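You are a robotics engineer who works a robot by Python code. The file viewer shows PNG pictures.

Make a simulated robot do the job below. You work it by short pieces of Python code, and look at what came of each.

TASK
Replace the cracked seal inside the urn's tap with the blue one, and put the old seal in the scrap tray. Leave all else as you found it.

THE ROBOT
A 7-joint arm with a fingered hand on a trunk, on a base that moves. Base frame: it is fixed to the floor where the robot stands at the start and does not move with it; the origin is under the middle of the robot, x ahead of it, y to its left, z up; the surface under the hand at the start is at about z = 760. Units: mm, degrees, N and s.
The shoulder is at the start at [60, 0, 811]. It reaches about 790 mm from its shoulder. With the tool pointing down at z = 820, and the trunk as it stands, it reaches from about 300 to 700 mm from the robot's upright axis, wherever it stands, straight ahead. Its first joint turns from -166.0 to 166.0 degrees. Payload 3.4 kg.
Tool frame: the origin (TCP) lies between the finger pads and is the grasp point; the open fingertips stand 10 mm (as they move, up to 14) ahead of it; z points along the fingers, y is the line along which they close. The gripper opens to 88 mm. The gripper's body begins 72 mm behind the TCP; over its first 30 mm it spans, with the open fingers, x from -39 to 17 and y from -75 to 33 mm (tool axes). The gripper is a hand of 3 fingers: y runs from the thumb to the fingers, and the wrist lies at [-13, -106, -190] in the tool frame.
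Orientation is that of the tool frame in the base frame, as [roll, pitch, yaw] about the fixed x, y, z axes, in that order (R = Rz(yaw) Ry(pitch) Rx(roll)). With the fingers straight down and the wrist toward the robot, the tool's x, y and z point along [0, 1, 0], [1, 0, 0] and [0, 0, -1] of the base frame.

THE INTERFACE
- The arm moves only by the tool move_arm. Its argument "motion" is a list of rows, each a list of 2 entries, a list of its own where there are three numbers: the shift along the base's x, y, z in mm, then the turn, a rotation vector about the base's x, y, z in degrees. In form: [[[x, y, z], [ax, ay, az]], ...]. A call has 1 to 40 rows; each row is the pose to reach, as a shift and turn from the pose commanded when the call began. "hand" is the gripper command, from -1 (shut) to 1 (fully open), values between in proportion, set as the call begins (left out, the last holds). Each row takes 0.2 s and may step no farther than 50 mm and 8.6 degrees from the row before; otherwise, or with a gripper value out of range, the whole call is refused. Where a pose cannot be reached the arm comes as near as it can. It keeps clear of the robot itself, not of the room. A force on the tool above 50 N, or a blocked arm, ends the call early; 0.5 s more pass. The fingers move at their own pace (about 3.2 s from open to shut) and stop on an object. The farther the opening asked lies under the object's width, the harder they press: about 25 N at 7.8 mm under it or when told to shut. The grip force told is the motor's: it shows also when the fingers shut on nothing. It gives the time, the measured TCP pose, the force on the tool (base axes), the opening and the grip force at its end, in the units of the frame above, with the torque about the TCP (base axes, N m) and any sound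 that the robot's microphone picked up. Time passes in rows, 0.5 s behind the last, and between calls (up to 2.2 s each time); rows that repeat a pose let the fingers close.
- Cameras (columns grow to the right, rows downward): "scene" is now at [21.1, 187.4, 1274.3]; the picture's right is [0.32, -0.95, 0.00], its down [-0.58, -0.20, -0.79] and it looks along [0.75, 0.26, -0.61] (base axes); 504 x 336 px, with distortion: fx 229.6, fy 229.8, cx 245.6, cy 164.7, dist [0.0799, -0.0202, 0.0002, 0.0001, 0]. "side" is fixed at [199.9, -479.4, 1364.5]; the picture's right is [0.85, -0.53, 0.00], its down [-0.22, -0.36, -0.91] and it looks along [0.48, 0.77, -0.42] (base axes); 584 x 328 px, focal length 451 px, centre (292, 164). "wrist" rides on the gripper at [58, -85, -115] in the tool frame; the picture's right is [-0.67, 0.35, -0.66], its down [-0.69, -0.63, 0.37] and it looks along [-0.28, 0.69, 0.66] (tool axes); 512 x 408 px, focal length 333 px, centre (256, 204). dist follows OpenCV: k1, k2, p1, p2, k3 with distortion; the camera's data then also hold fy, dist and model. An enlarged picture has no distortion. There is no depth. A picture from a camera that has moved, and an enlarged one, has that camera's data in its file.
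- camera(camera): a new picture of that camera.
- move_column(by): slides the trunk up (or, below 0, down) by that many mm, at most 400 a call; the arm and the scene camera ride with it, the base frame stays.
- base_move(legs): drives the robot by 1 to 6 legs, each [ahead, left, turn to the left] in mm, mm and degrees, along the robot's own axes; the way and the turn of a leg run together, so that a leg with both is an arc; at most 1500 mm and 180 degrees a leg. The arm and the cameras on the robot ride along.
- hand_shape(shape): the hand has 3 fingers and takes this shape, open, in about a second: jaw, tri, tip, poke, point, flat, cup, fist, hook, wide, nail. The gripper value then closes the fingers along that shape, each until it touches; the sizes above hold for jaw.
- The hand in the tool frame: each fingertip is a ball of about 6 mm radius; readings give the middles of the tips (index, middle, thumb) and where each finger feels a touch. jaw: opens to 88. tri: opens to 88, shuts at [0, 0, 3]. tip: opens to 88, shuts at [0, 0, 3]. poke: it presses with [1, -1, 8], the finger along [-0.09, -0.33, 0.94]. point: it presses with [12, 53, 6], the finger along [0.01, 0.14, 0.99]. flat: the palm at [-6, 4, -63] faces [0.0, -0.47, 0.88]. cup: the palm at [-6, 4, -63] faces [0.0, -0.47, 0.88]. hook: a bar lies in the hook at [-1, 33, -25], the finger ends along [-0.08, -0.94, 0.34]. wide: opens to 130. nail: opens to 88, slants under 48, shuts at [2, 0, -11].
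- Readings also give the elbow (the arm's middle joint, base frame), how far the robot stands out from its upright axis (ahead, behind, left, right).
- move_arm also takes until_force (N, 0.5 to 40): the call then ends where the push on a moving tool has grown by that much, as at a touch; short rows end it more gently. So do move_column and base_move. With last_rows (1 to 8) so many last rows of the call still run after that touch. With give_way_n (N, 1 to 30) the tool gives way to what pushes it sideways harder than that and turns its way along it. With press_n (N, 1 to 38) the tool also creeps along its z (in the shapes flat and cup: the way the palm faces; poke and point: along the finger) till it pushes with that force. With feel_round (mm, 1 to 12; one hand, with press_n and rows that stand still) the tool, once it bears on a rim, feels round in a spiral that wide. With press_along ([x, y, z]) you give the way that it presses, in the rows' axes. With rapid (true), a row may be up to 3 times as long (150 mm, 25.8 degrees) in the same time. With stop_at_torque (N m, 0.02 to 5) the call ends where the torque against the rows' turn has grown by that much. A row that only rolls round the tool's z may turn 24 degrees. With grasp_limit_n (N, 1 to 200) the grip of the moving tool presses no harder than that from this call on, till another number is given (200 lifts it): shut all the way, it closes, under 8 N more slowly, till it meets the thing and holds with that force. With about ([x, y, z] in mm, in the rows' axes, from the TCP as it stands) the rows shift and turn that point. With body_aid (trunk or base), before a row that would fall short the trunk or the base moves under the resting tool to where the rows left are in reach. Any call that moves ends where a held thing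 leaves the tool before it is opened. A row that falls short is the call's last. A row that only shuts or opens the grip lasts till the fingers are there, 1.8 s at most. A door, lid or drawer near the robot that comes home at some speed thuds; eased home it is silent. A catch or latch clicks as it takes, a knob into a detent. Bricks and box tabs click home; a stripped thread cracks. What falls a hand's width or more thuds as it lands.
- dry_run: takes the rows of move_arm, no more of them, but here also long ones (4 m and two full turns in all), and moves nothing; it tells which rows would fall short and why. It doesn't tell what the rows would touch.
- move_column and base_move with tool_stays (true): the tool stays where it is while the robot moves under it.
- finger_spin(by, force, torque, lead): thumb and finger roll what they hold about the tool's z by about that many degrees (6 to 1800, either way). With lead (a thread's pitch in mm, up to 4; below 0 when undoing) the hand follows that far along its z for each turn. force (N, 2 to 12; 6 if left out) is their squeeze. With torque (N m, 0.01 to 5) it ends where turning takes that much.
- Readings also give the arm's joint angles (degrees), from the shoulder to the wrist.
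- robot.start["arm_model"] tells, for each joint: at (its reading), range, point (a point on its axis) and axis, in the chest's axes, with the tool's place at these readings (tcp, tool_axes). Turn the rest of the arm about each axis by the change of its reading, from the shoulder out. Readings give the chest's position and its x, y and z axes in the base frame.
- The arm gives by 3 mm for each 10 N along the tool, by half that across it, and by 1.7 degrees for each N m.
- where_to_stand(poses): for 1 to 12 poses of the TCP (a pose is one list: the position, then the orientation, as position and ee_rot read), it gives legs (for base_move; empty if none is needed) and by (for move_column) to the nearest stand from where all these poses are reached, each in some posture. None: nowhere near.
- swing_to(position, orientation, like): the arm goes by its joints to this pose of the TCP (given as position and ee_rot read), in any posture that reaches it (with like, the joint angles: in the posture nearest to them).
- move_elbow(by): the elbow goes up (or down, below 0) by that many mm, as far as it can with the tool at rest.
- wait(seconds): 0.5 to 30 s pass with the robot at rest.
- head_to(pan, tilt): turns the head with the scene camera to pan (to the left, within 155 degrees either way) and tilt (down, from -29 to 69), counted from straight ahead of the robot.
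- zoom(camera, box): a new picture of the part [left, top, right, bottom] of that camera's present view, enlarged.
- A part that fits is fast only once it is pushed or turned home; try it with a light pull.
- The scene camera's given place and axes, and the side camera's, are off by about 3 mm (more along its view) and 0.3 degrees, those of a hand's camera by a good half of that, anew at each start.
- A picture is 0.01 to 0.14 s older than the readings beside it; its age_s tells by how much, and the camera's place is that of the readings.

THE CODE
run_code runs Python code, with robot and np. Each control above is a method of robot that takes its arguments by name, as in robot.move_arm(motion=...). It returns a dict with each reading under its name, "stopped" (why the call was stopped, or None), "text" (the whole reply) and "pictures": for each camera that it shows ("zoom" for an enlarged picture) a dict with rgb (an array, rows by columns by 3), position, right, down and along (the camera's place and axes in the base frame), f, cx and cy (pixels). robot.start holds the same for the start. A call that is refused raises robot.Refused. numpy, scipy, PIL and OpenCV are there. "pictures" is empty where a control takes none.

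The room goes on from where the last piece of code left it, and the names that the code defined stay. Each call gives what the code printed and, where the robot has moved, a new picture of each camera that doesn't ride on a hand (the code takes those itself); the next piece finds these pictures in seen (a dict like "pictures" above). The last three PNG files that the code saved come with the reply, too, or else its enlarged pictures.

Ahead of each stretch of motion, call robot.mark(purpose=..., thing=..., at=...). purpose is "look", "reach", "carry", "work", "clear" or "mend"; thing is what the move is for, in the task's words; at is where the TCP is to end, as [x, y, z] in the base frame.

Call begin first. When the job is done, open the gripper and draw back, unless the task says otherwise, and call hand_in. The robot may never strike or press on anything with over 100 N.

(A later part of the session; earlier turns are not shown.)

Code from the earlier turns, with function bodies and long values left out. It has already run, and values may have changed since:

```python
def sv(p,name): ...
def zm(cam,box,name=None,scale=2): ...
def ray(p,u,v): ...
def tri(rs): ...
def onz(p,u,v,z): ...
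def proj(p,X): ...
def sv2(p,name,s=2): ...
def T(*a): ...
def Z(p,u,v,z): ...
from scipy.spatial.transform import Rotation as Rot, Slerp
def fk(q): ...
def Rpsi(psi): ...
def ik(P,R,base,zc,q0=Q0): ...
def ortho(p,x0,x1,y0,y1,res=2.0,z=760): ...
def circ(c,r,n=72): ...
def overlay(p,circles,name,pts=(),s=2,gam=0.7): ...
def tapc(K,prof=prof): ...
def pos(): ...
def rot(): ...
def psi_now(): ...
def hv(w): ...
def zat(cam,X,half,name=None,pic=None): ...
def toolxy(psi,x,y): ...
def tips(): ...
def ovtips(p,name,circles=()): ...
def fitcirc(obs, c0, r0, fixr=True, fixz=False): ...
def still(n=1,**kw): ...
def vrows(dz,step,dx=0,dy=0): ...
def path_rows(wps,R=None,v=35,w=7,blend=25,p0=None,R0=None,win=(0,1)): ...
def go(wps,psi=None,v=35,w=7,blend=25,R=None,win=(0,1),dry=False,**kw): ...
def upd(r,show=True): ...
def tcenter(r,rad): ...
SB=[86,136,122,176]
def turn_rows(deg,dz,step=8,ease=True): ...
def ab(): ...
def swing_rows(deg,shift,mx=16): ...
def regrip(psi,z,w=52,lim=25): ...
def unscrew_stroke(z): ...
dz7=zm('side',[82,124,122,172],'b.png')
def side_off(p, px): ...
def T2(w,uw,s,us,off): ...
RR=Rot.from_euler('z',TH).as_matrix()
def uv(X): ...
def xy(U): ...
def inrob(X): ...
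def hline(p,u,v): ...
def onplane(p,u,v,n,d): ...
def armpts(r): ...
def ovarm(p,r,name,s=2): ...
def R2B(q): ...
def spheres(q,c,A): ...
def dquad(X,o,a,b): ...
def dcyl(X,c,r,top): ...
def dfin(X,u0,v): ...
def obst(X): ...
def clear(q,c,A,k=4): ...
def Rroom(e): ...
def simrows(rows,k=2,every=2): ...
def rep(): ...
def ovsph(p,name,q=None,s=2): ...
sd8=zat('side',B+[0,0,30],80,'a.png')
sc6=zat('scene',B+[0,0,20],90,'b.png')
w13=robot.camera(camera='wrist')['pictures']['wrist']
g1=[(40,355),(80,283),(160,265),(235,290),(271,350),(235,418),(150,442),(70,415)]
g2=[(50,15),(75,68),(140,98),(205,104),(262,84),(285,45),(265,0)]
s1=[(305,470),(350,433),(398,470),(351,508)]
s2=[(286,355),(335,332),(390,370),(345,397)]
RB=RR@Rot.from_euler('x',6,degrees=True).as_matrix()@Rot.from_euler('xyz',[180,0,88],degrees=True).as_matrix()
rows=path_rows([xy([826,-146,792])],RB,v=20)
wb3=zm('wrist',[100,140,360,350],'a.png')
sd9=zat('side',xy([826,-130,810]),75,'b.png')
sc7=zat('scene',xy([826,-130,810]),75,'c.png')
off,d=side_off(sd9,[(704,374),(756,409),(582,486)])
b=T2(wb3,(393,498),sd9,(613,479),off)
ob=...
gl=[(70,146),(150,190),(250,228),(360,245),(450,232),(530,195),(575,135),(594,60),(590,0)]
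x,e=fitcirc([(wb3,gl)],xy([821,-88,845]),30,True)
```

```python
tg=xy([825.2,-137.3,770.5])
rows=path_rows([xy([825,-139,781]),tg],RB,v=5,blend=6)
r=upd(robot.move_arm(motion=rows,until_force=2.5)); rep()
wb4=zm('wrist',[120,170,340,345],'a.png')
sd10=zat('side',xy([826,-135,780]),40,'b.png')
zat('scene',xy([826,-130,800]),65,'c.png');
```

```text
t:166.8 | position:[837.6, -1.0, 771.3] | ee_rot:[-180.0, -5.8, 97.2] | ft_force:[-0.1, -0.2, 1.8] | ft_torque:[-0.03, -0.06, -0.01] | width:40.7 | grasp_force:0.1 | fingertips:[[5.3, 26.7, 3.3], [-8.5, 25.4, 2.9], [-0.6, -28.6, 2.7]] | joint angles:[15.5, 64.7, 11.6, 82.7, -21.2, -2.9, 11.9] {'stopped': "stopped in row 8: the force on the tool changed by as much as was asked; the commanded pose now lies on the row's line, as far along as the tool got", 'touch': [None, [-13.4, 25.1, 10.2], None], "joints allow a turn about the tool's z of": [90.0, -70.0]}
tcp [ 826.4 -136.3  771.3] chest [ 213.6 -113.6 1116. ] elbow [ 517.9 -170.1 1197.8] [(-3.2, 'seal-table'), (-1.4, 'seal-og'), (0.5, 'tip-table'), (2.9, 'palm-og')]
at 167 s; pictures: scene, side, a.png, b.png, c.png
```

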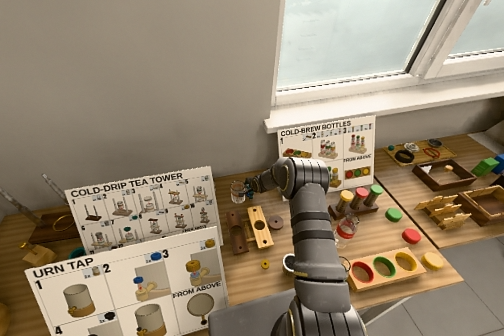

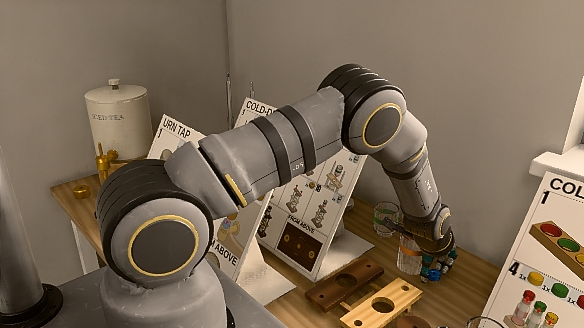

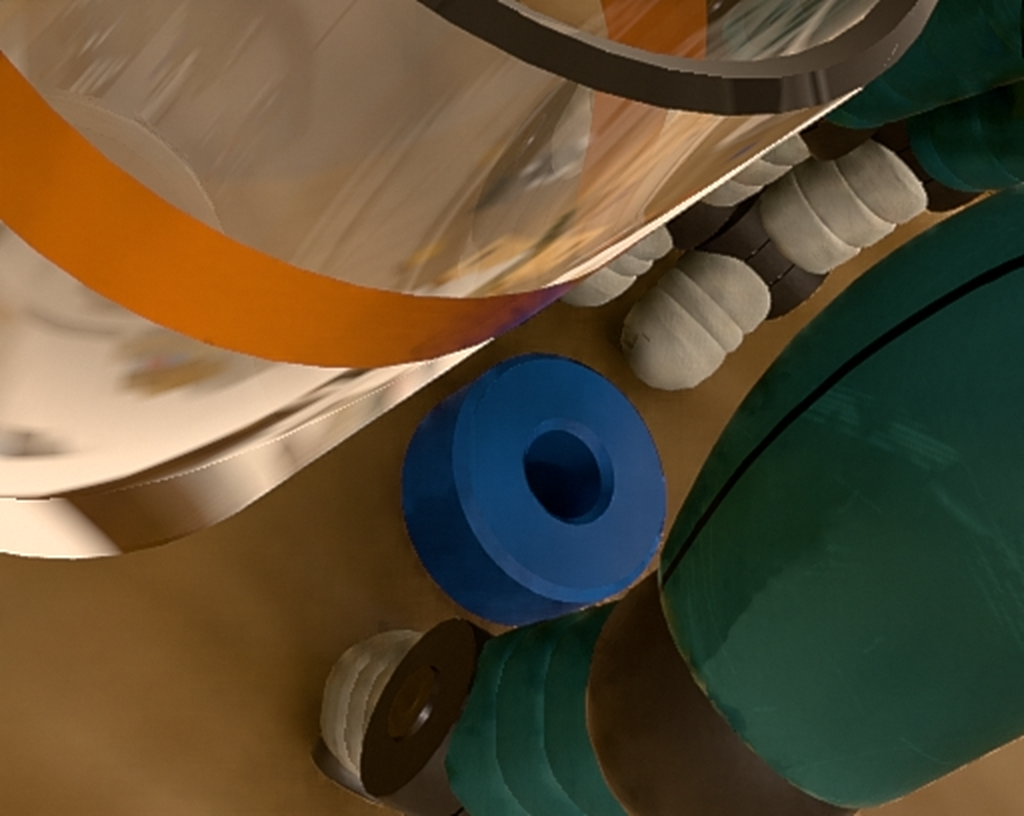

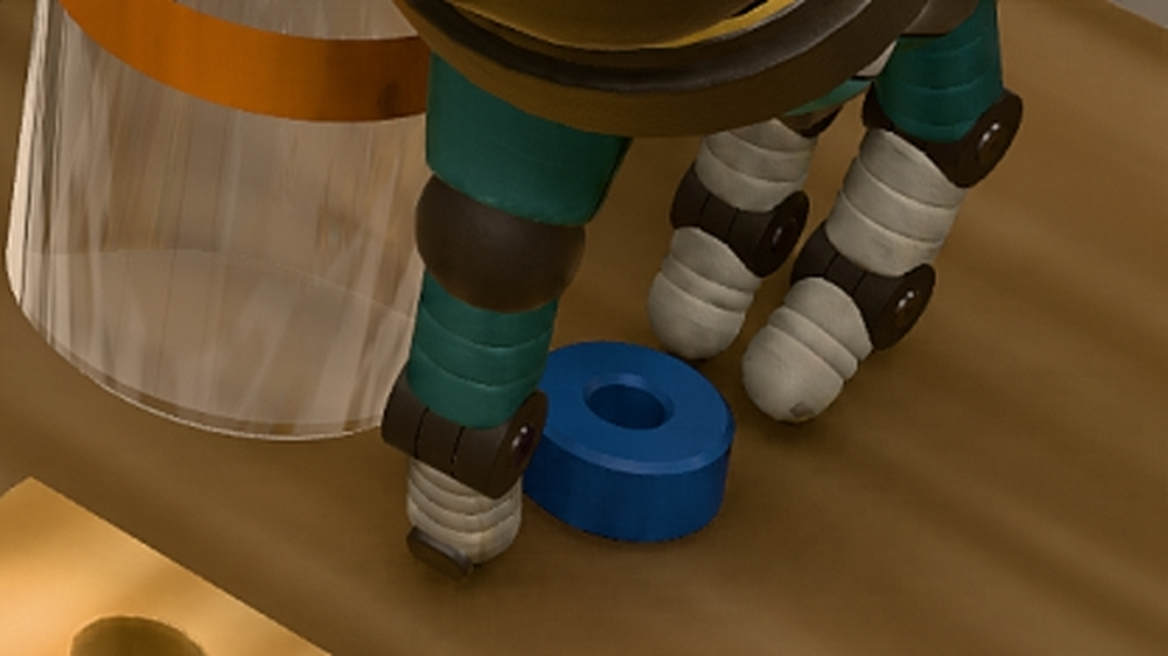

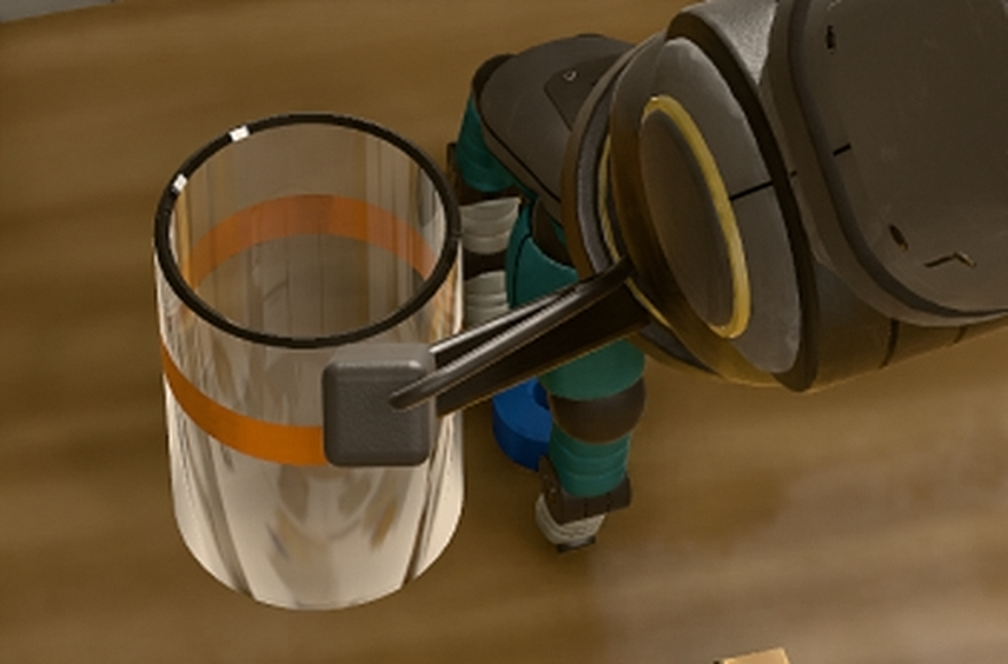

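```python
r=upd(robot.move_arm(motion=[[[0,0,0.5],[0,0,0]]]*5,hand=-1,grasp_limit_n=12))
wb5=zm('wrist',[120,170,340,345],'a.png')
sd11=zat('side',xy([826,-135,780]),40,'b.png')
blue_pick=(pos(),rot())
```

```text
t:169.1 | position:[836.7, -1.1, 771.0] | ee_rot:[-179.9, -5.9, 97.3] | ft_force:[0.2, -0.6, 0.0] | ft_torque:[0.0, -0.01, 0.04] | width:16.5 | grasp_force:12.1 | fingertips:[[4.9, 12.6, 4.7], [-9.8, 14.6, 2.7], [-0.6, -16.1, 1.8]] | joint angles:[15.7, 64.6, 11.8, 83.0, -21.3, -2.9, 11.9] {'mean force': [-0.09, -0.05, -0.24], 'touch': [[3.4, 9.9, 2.7], [-9.3, 11.4, 3.3], [-0.8, -11.9, 2.3]], "joints allow a turn about the tool's z of": [90.0, -70.0]}
at 169 s; pictures: scene, side, a.png, b.png
```

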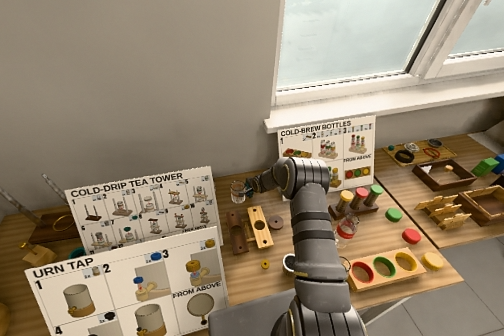

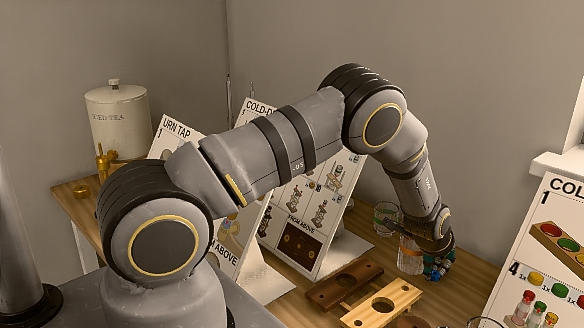

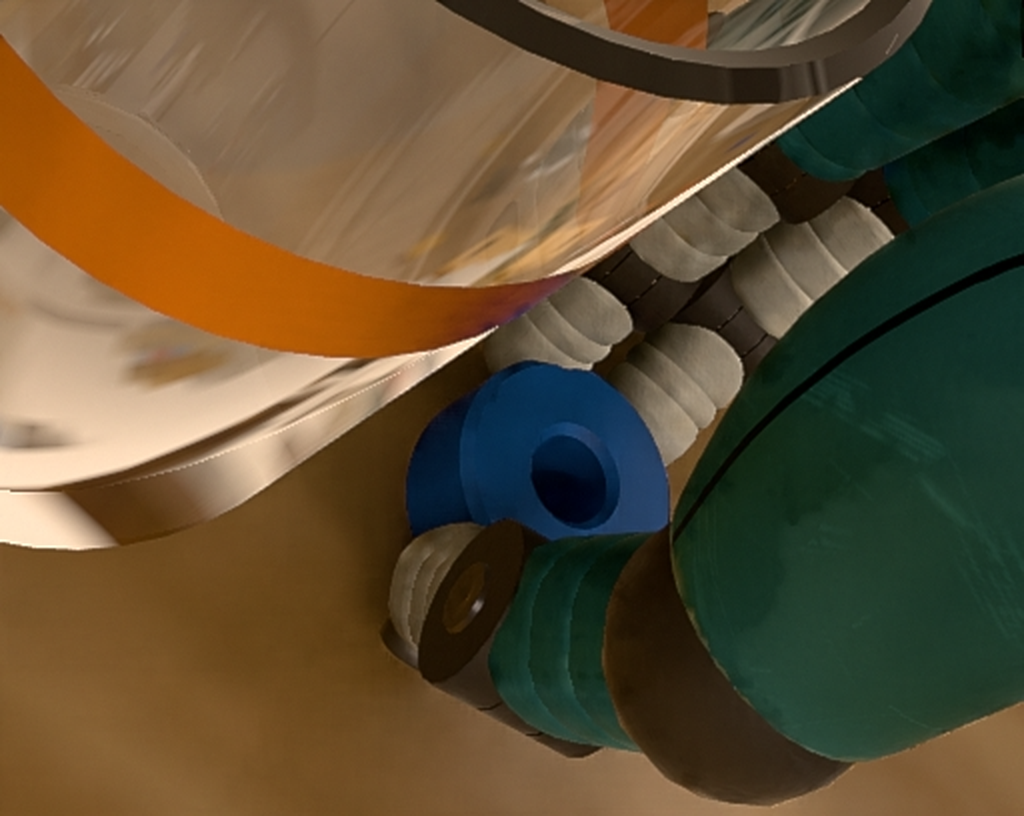

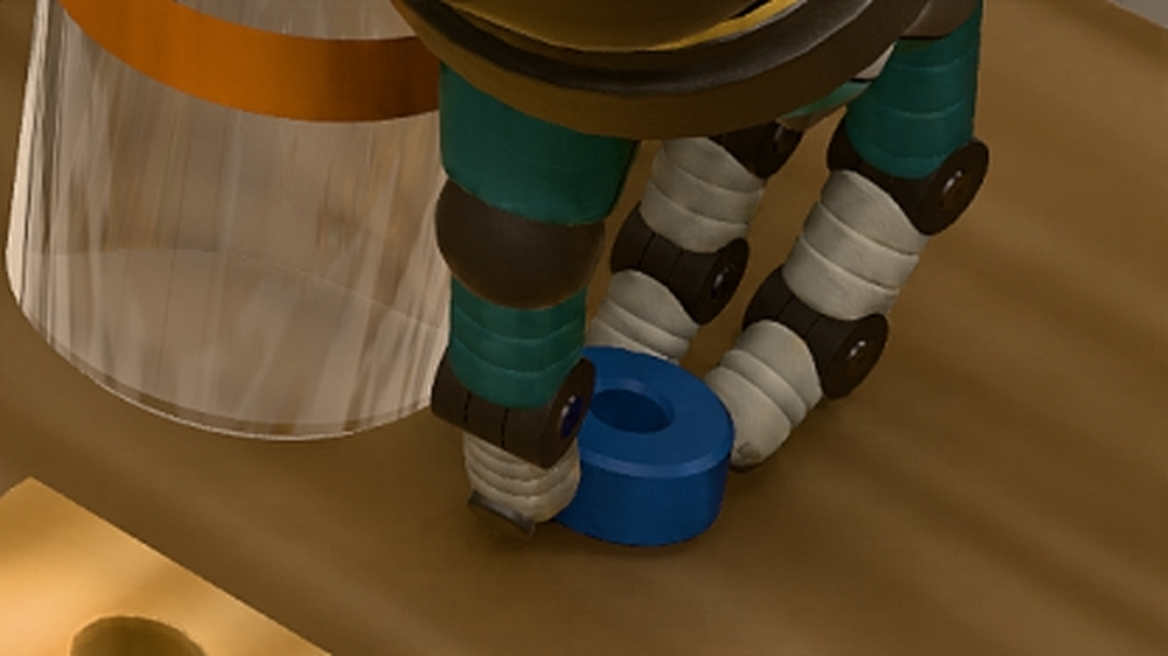

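```python
robot.mark(purpose='carry',thing="blue seal",at=[343,679,897])
RS=(Rot.from_euler('z',28-7.3,degrees=True)*Rot.from_matrix(RB)).as_matrix()
rows=path_rows([xy([825,-146,810]),xy([800,-150,940]),xy([730,-100,1120]),xy([680,60,1200])],RS,v=36,blend=60,win=(0.35,1))
simrows(rows,3,1); print(robot.dry_run(motion=rows)['text'])
r=upd(robot.move_arm(motion=rows)); rep()
wb6=zm('wrist',[120,170,340,345],'a.png')
```

```text
0 [ 825.3 -139.7  784.9] [ 16.8  62.4  12.7  84.5 -21.7  -2.   11.6] 0.0 [(1.7, 'seal-og'), (7.6, 'tip-og'), (8.6, 'palm-og')]
1 [ 823.8 -145.3  812.8] [ 19.3  57.7  14.8  87.4 -22.2   0.3  11.1] 0.0 [(7.1, 'seal-og'), (13.4, 'tip-og'), (20.1, 'pip-og')]
2 [ 817.7 -147.2  848. ] [ 21.6  51.4  17.1  91.7 -22.1   2.7  10.9] 0.0 [(9.0, 'seal-og'), (13.6, 'tip-og'), (31.9, 'pip-og')]
3 [ 810.9 -148.2  883. ] [ 24.4  45.4  20.   95.3 -21.6   5.7  10.4] 0.0 [(24.1, 'seal-og'), (28.7, 'tip-og'), (59.6, 'pip-og')]
4 [ 803.1 -147.6  917.9] [ 27.5  39.5  23.5  98.4 -20.6   9.    9.8] 0.0 [(54.9, 'seal-og'), (58.5, 'tip-og'), (91.1, 'pip-og')]
5 [ 793.6 -144.   952.1] [ 30.5  33.7  27.1 101.2 -18.9  12.4   9.1] 0.0 [(87.5, 'seal-og'), (90.5, 'tip-og'), (106.3, 'cam-c2')]
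6 [ 782.3 -137.2  985.3] [ 35.8  28.6  33.3 103.4 -16.   16.4   5.6] 0.0 [(120.0, 'seal-og'), (122.4, 'tip-og'), (124.8, 'cam-c2')]
7 [ 769.8 -128.4 1017.6] [ 41.5  23.7  39.9 105.  -11.6  20.5   1.1] 0.0 [(121.2, 'seal-c2'), (123.2, 'tip-c2'), (127.4, 'pip-c2')]
8 [ 757.3 -119.5 1049.8] [ 47.2  18.7  46.2 105.8  -5.8  25.   -4.1] 0.0 [(115.5, 'tip-c2'), (116.1, 'seal-c2'), (126.2, 'pip-c2')]
9 [ 744.7 -109.5 1081.7] [ 52.4  13.4  51.3 105.8   1.4  29.9  -9.8] 0.0 [(116.2, 'tip-c2'), (118.3, 'seal-c2'), (132.9, 'pip-c2')]
10 [ 732.3  -92.6 1110.5] [ 55.1   7.6  54.3 105.5   8.7  34.7 -14.4] 0.0 [(119.4, 'tip-c2'), (122.9, 'seal-c2'), (140.6, 'pip-c2')]
11 [ 720.8  -68.2 1133.7] [ 55.2   2.3  55.4 104.9  14.2  38.8 -16.5] 0.0 [(122.9, 'tip-c2'), (127.4, 'seal-c2'), (147.1, 'pip-c2')]
12 [ 710.8  -38.5 1150.8] [ 53.8  -1.5  56.5 104.2  17.   41.7 -16. ] 0.0 [(127.7, 'tip-c2'), (132.9, 'seal-c2'), (153.5, 'pip-c2')]
13 [ 701.2   -7.7 1166.1] [ 52.2  -4.2  57.9 102.8  18.1  44.3 -14.1] 0.0 [(139.3, 'tip-c2'), (144.6, 'seal-c2'), (165.4, 'pip-c2')]
14 [ 691.5   23.1 1181.5] [ 50.7  -6.   59.9 100.7  17.9  46.8 -11.3] 0.0 [(156.8, 'tip-c2'), (162.1, 'seal-c2'), (181.1, 'tip-c1')]
15 [ 683.8   47.7 1193.8] [49.8 -6.5 62.3 98.4 16.7 48.7 -8.4] 0.0 [(171.3, 'tip-c2'), (176.6, 'seal-c2'), (187.0, 'tip-c1')]
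16 [ 680.   60. 1200.] [49.4 -6.5 63.7 97.1 15.8 49.7 -6.7] 0.0 [(178.5, 'tip-c2'), (183.9, 'seal-c2'), (190.3, 'tip-c1')]
every row is in reach
fingertips at the last pose, as now bent (base frame): [[670.0, 180.0, 1197.0], [679.0, 168.0, 1197.0], [647.0, 162.0, 1199.0]]
t:173.5 | position:[661.5, 167.6, 1199.9] | ee_rot:[-179.7, -6.3, 118.2] | ft_force:[0.8, 0.5, -0.1] | ft_torque:[-0.01, 0.02, -0.02] | width:16.5 | grasp_force:11.9 | fingertips:[[4.9, 12.6, 4.7], [-9.8, 14.6, 2.7], [-0.6, -16.1, 1.8]] | joint angles:[57.8, -8.4, 69.8, 96.9, 20.3, 50.6, -10.0] {'touch': [[3.7, 10.4, 3.2], [-8.3, 11.6, 2.7], [-0.9, -11.7, 1.5]], "joints allow a turn about the tool's z of": [100.0, -110.0]}
tcp [ 679.9   58.5 1199.9] chest [ 213.7 -114.  1115.7] elbow [ 286.9  -75.1 1371.9] [(178.6, 'tip-c2'), (183.9, 'seal-c2'), (190.9, 'tip-c1'), (193.6, 'seal-c1')]
at 174 s; pictures: scene, side, a.png
```

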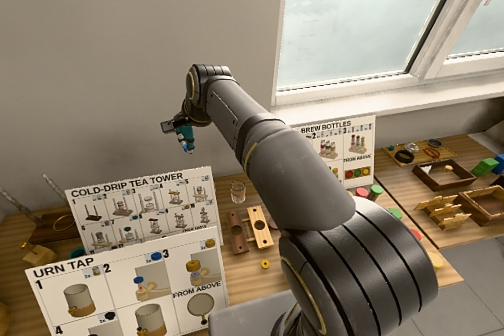

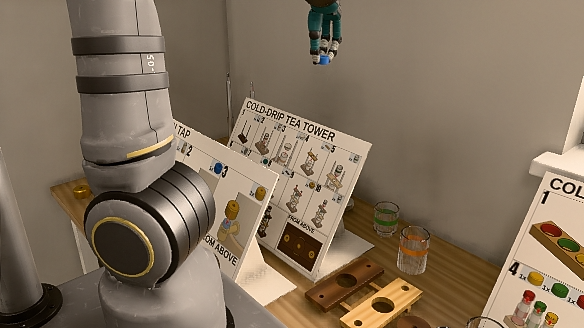

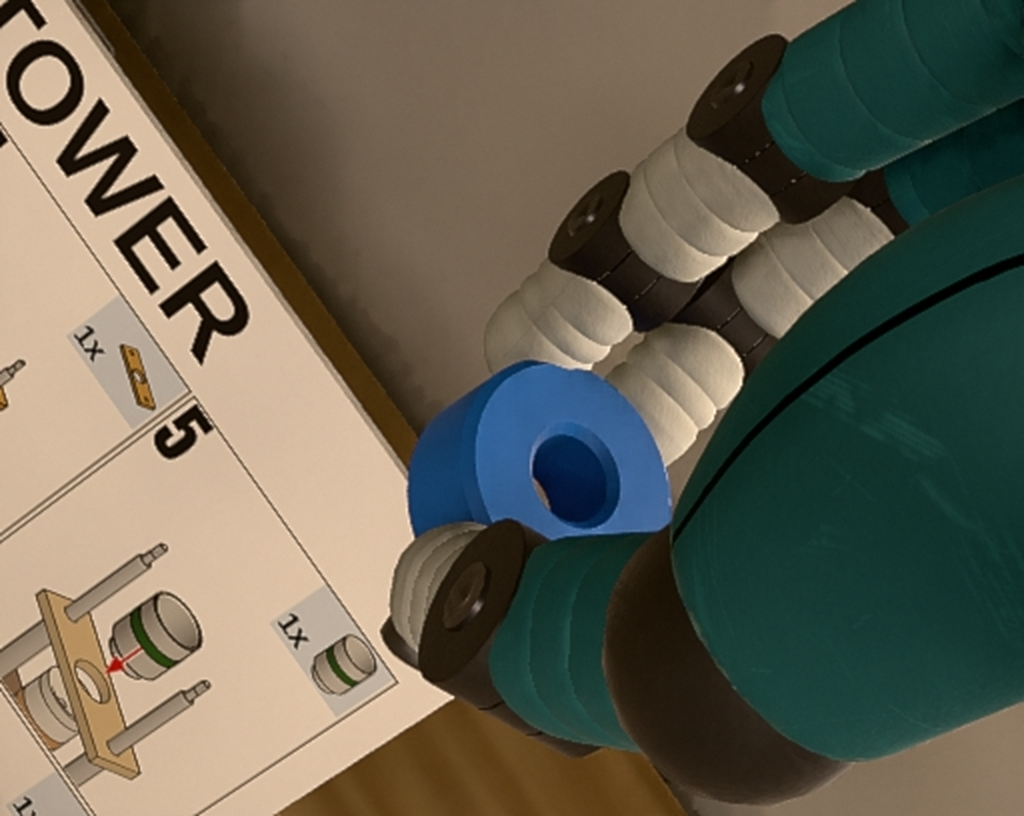

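```python
r=upd(robot.base_move(legs=[[-238,541,0]])); rep(); print(r['robot x, y, heading'])
U=uv(pos())
assert np.hypot(U[0]-448,U[1]-614)<25
r=upd(robot.move_column(by=-205)); rep()
r=upd(robot.head_to(pan=-4,tilt=44),False)
ww=zm('wrist',[60,150,340,375],'a.png')
SB2=[78,108,122,172]
dd=zm('side',SB2,'b.png')
zat('scene',[343,678,940],70,'c.png');
```

```text
t:176.9 | position:[334.0, 663.9, 1200.1] | ee_rot:[-179.7, -6.5, 118.7] | ft_force:[-0.5, 0.0, 0.2] | ft_torque:[0.02, -0.03, 0.02] | width:17.8 | grasp_force:12.3 | fingertips:[[4.9, 12.6, 4.7], [-8.9, 13.6, 3.0], [-0.6, -16.1, 1.8]] | joint angles:[57.8, -8.4, 69.7, 97.0, 20.3, 50.6, -10.1] {'touch': [[3.7, 9.7, 3.2], [-9.1, 10.7, 3.6], [-0.3, -13.0, 2.3]]}
tcp [ 436.9  601.2 1200.1] chest [ -27.2  426.7 1115.9] elbow [  44.1  467.  1376.9] [(148.1, 'tip-urn'), (151.6, 'seal-urn'), (175.4, 'pip-urn'), (204.8, 'th-urn')]
[-95.9, 414.0, 10.0]
t:180.0 | position:[333.8, 664.8, 994.2] | ee_rot:[-179.7, -6.4, 118.7] | ft_force:[0.1, 0.3, -0.4] | ft_torque:[-0.03, 0.01, 0.01] | width:15.9 | grasp_force:11.8 | fingertips:[[6.1, 12.3, 2.6], [-8.9, 13.6, 3.0], [-0.1, -17.4, 3.6]] | joint angles:[57.7, -8.5, 69.7, 96.9, 20.4, 50.7, -10.1] {'touch': [[4.5, 9.1, 3.0], [-7.6, 10.1, 2.4], [-0.2, -13.8, 2.3]]}
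tcp [436.8 602.1 994.2] chest [-27.  426.6 911.4] elbow [  46.6  464.9 1169. ] [(42.1, 'pip-urn'), (49.1, 'kn-urn'), (52.6, 'tip-urn'), (65.0, 'palm-urn')]
at 181 s; pictures: scene, side, a.png, b.png, c.png
```

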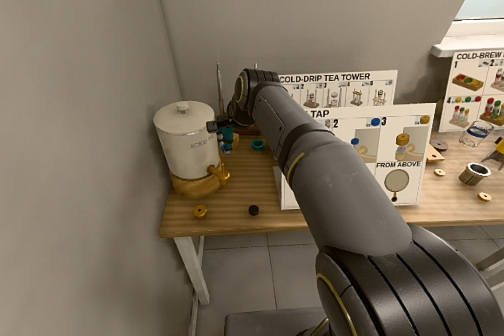

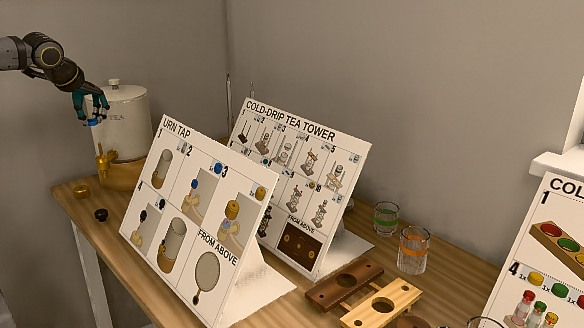

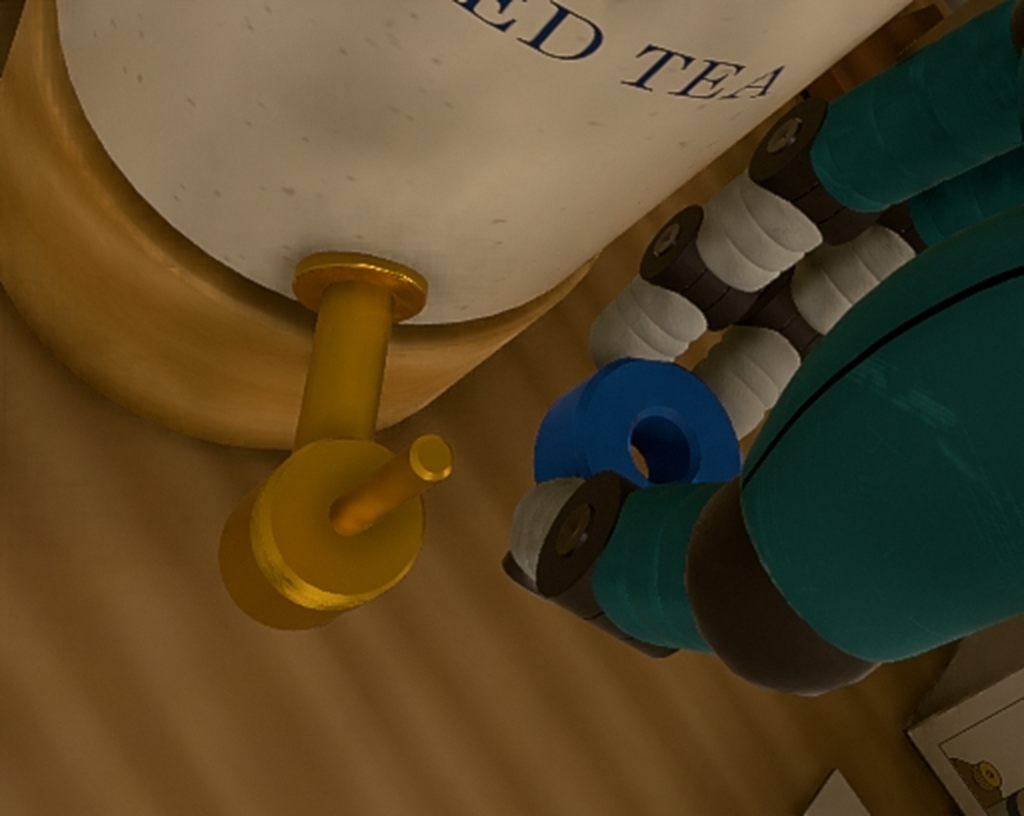

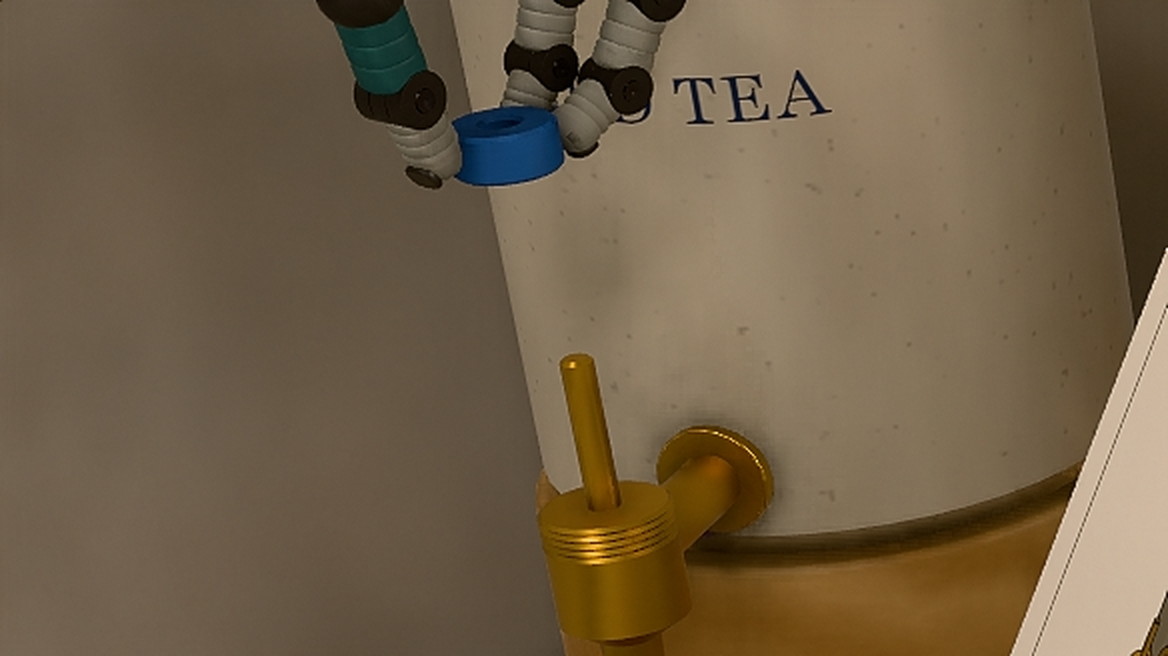

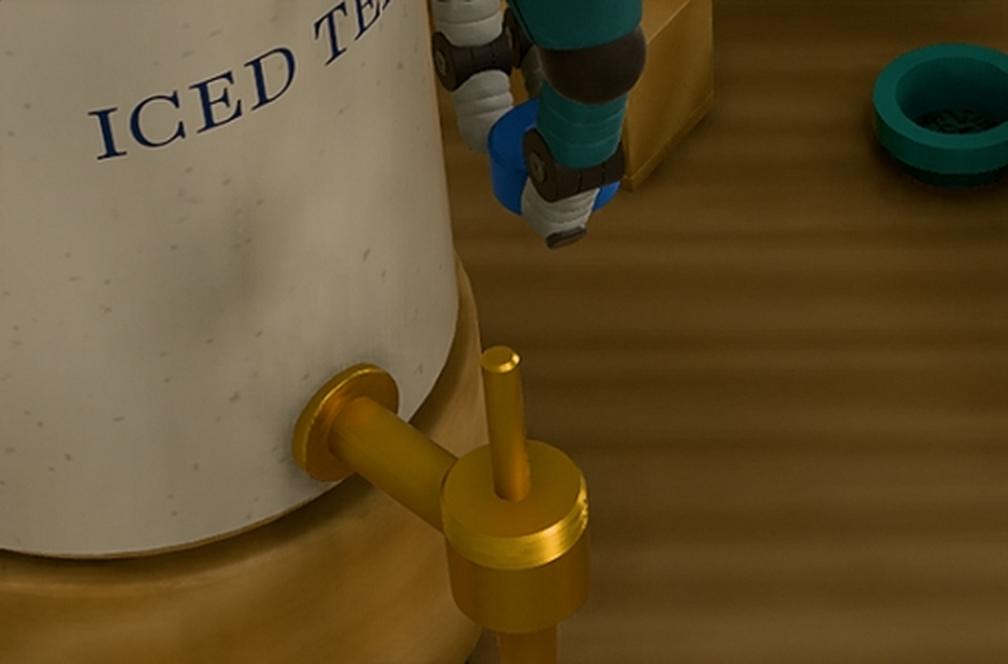

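```python
def soff(p): return np.array([15.,-13.])*p['f']/dz7['f']
def T3(w,uw,s,us): return T2(w,uw,s,us,soff(s))
a,ea=T3(ww,(660,447),dd,(499,122)); b,eb=T3(ww,(432,457),dd,(577,358)); c,ec=T3(ww,(348,516),dd,(604,505))
print(a,ea,b,eb,c,ec,'seal rel tcp',a-pos())
sh=b+[0,0,11.5+6]-a; print(sh)
rows=path_rows([pos()+[sh[0],sh[1],sh[2]*0.6],pos()+sh],RS,v=14,blend=15)
r=upd(robot.move_arm(motion=rows))
WB=[120,170,340,345]; SB3=[84,130,114,160]
ww=zm('wrist',WB,'a.png'); dd=zm('side',SB3,'b.png'); ss=zat('scene',[343,678,925],35,'c.png')
```

```text
[333.8 661.5 995.7] [0.5 0.5] [342.6 678.1 927.4] [0.6 0.6] [342.3 678.  887.8] [0.3 0.3] seal rel tcp [-0.3 -2.9  1.8]
[  8.8  16.6 -50.9]
t:182.9 | position:[343.1, 682.3, 942.8] | ee_rot:[-180.0, -6.2, 117.8] | ft_force:[0.1, 0.8, 0.0] | ft_torque:[0.01, 0.0, 0.01] | width:16.0 | grasp_force:11.3 | fingertips:[[4.7, 11.9, 3.0], [-9.4, 14.6, 2.7], [0.1, -16.7, 3.0]] | joint angles:[55.1, 5.4, 79.0, 102.6, -4.7, 39.0, 9.0] {'touch': [[2.9, 8.8, 3.9], [-9.7, 10.4, 2.6], [-1.0, -12.6, 3.5]], "joints allow a turn about the tool's z of": [110.0, -120.0]}
at 183 s; pictures: scene, side, a.png, b.png, c.png
```

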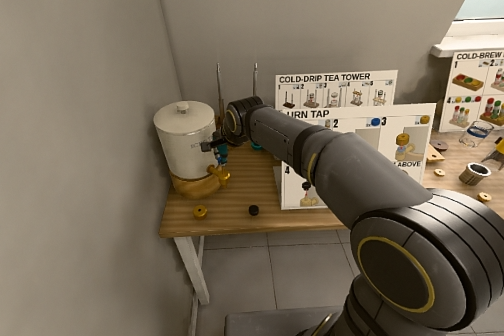

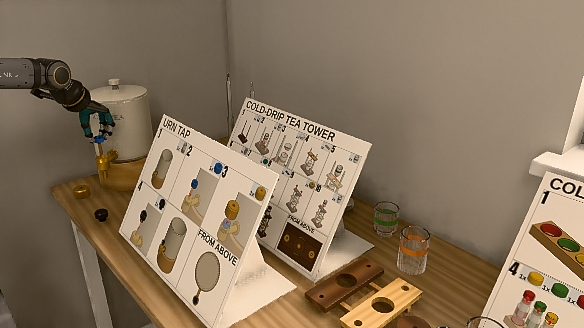

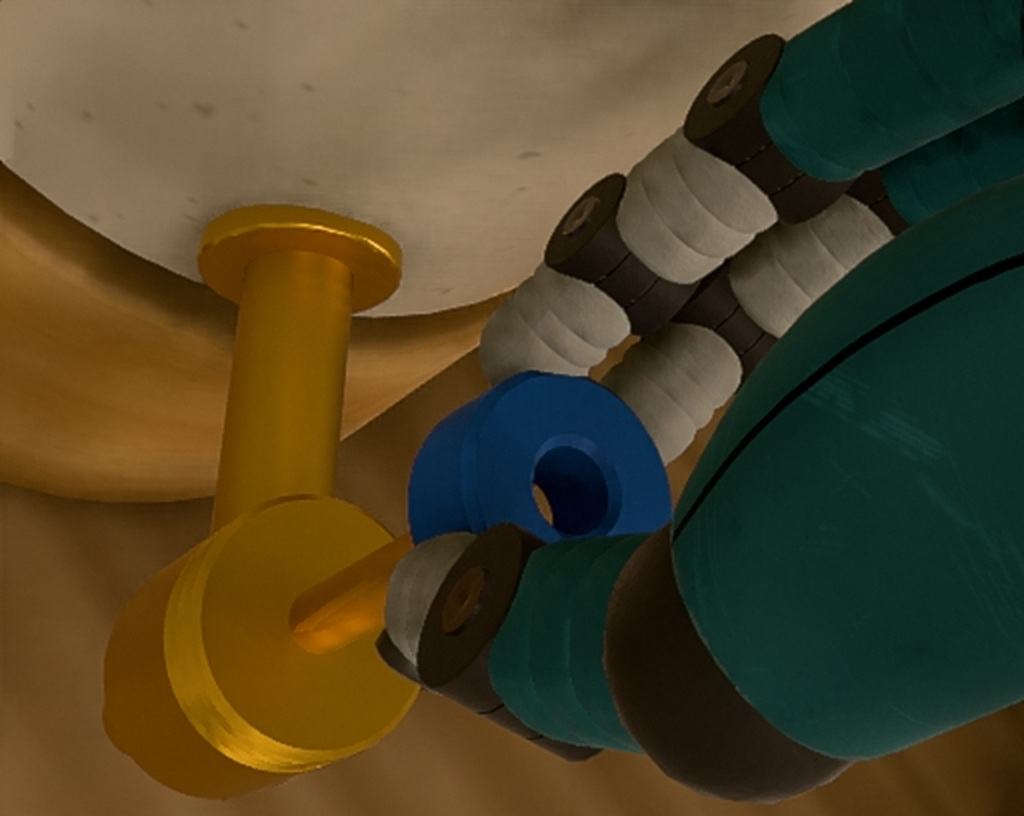

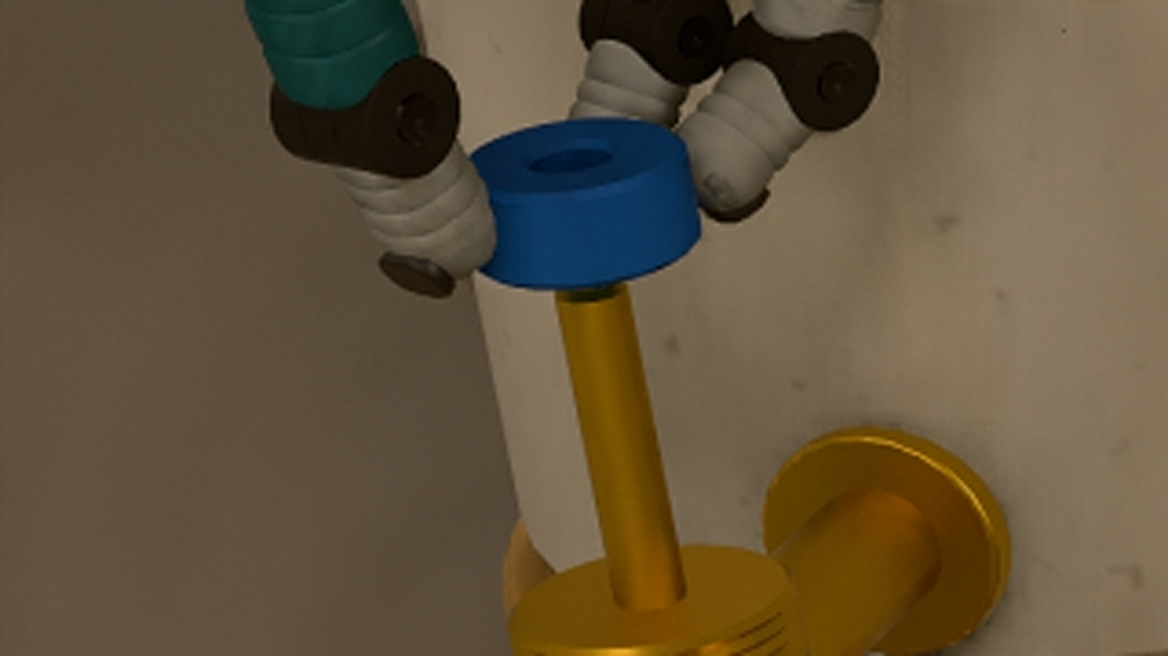

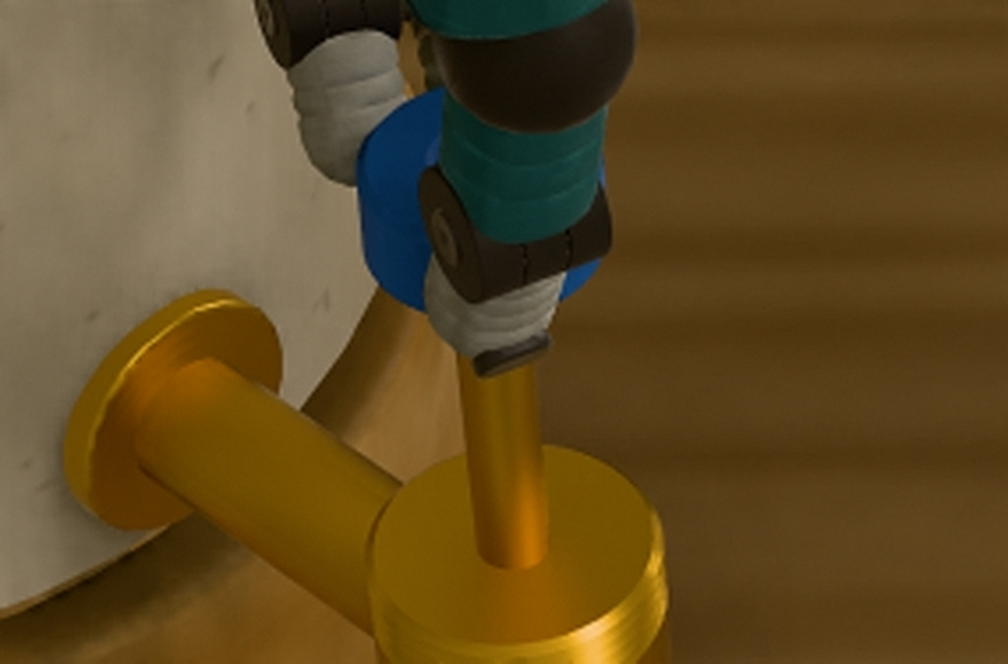

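```python
a,ea=T3(ww,(576,488),dd,(570,157)); c,ec=T3(ww,(317,622),dd,(649,596)); print(a,ea,c,ec,c-a)
robot.mark(purpose='work',thing="blue seal onto the stem",at=[342.8,682,898])
rows=[[[-0.3,0,z],[0,0,0]] for z in (-2.5,-5,-6.5,-8,-9.5,-11,-13,-16)]
r=upd(robot.move_arm(motion=rows,until_force=3))
ww=zm('wrist',WB,'a.png'); dd=zm('side',SB3,'b.png'); ss=zat('scene',[343,678,925],35,'c.png')
```

```text
[343.  678.3 942.7] [0.7 0.7] [342.2 678.5 887.3] [0.7 0.7] [ -0.8   0.2 -55.4]
t:185.1 | position:[343.7, 682.5, 929.3] | ee_rot:[-180.0, -6.1, 117.8] | ft_force:[-1.0, 1.7, -1.8] | ft_torque:[0.03, 0.0, -0.01] | width:16.0 | grasp_force:12.7 | fingertips:[[6.0, 11.9, 3.0], [-9.3, 14.5, 2.8], [1.2, -17.0, 2.6]] | joint angles:[53.4, 6.4, 77.5, 104.4, -6.5, 36.9, 10.1] {'stopped': "stopped in row 8: the force on the tool changed by as much as was asked; the commanded pose now lies on the row's line, as far along as the tool got", 'touch': [[3.1, 9.6, 3.2], [-8.2, 10.3, 2.3], [0.2, -12.9, 3.8]], "joints allow a turn about the tool's z of": [110.0, -120.0]}
at 185 s; pictures: scene, side, a.png, b.png, c.png
```

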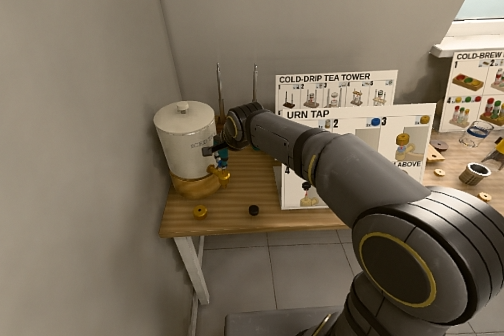

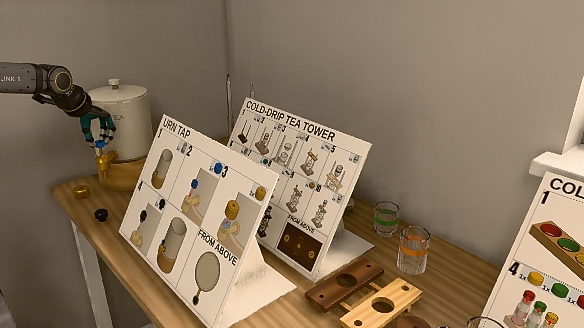

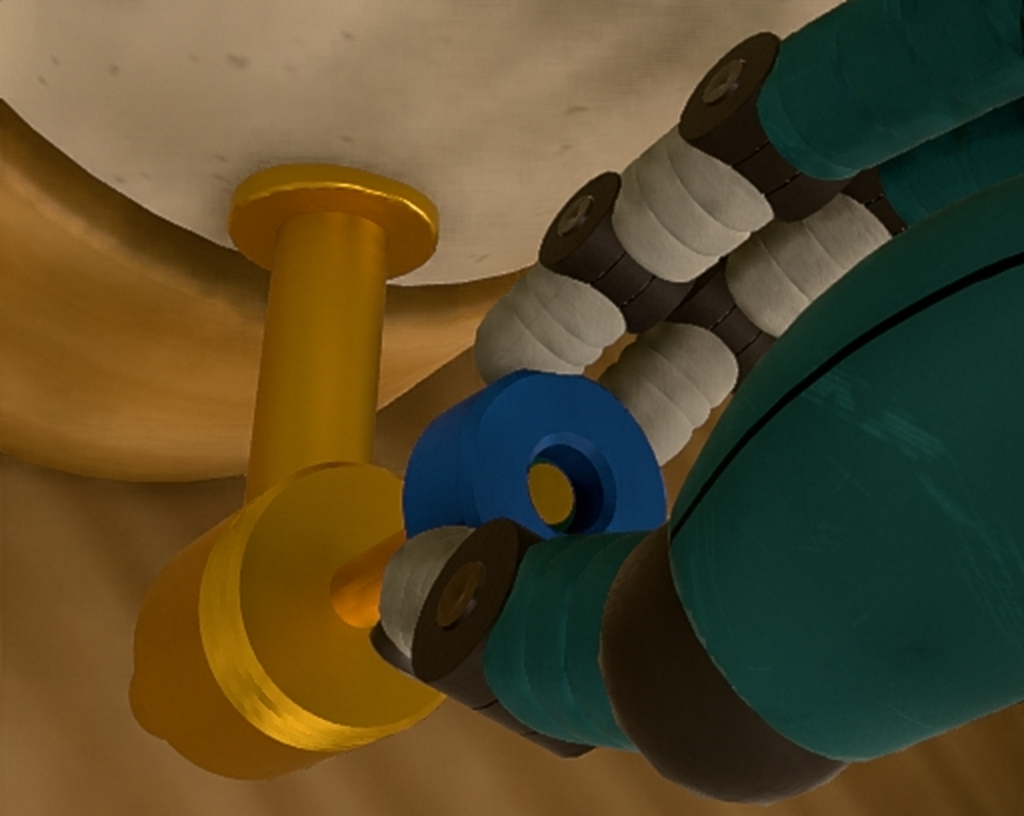

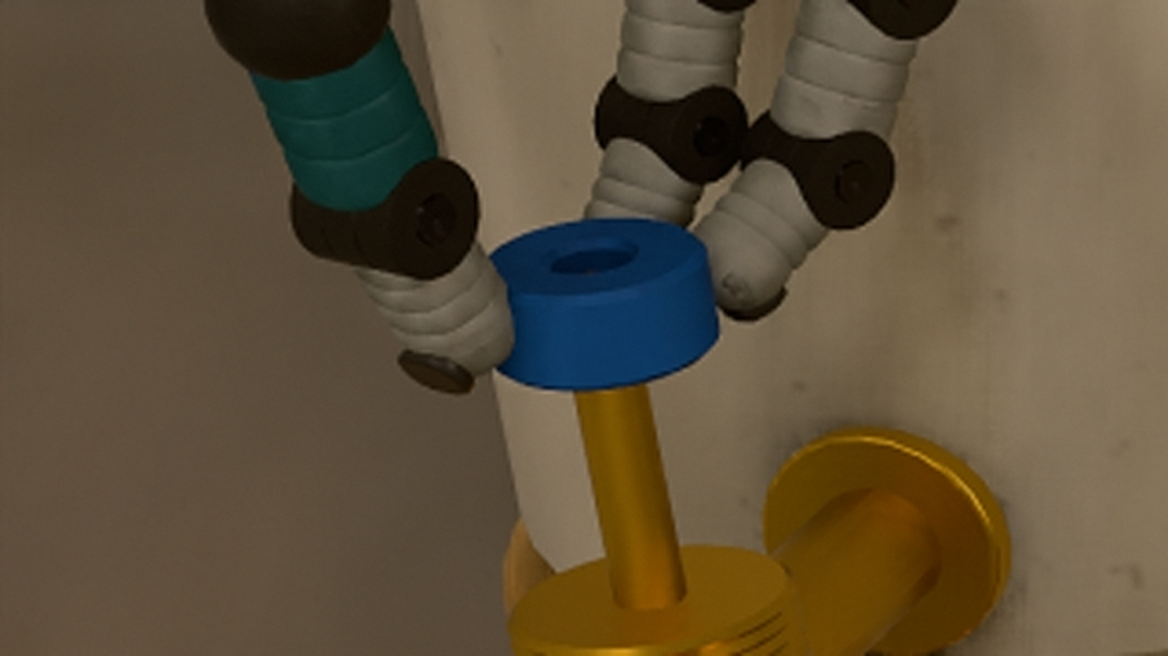

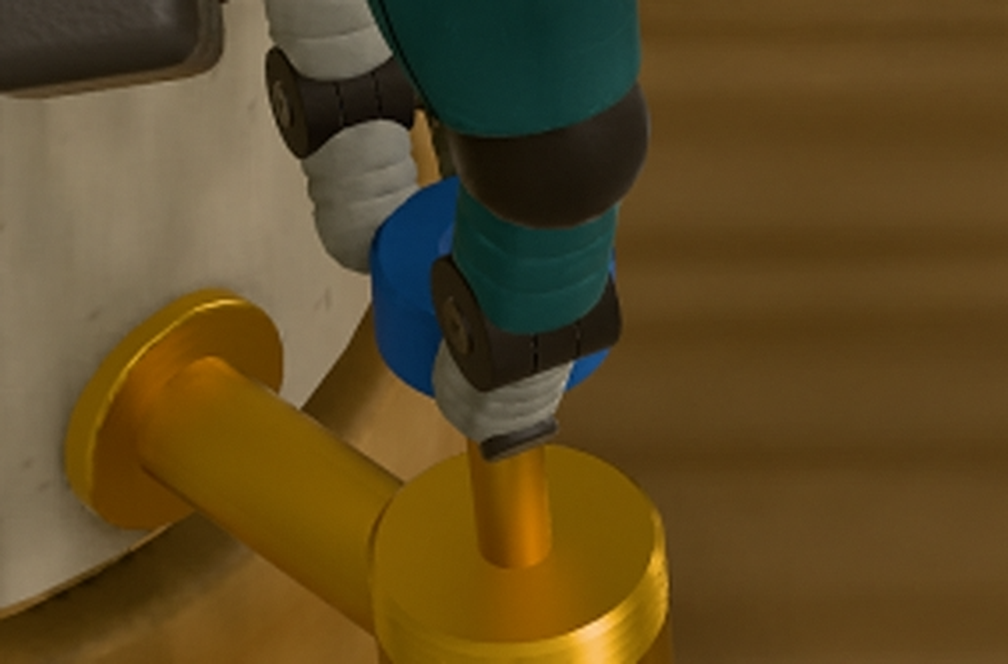

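```python
zs=(-1,-4,-8,-12,-16,-20,-24,-27,-29,-30.5,-32,-33,-34,-35)
rows=[[[-0.6,0.7,z],[0,0,0]] for z in zs]
r=upd(robot.move_arm(motion=rows,until_force=9))
ww=zm('wrist',WB,'a.png'); dd=zm('side',SB,'b.png')
```

```text
t:188.5 | position:[342.7, 683.5, 897.7] | ee_rot:[179.9, -6.1, 117.8] | ft_force:[0.8, 0.8, 2.0] | ft_torque:[0.01, -0.01, 0.02] | width:17.1 | grasp_force:11.7 | fingertips:[[5.2, 12.0, 3.0], [-9.3, 14.5, 2.8], [0.9, -16.3, 2.6]] | joint angles:[47.5, 9.0, 72.6, 108.8, -12.2, 31.3, 14.7] {'touch': [[3.2, 8.4, 2.7], [-8.4, 11.3, 3.9], [0.4, -11.6, 3.5]], "joints allow a turn about the tool's z of": [120.0, -130.0]}
at 189 s; pictures: scene, side, a.png, b.png
```

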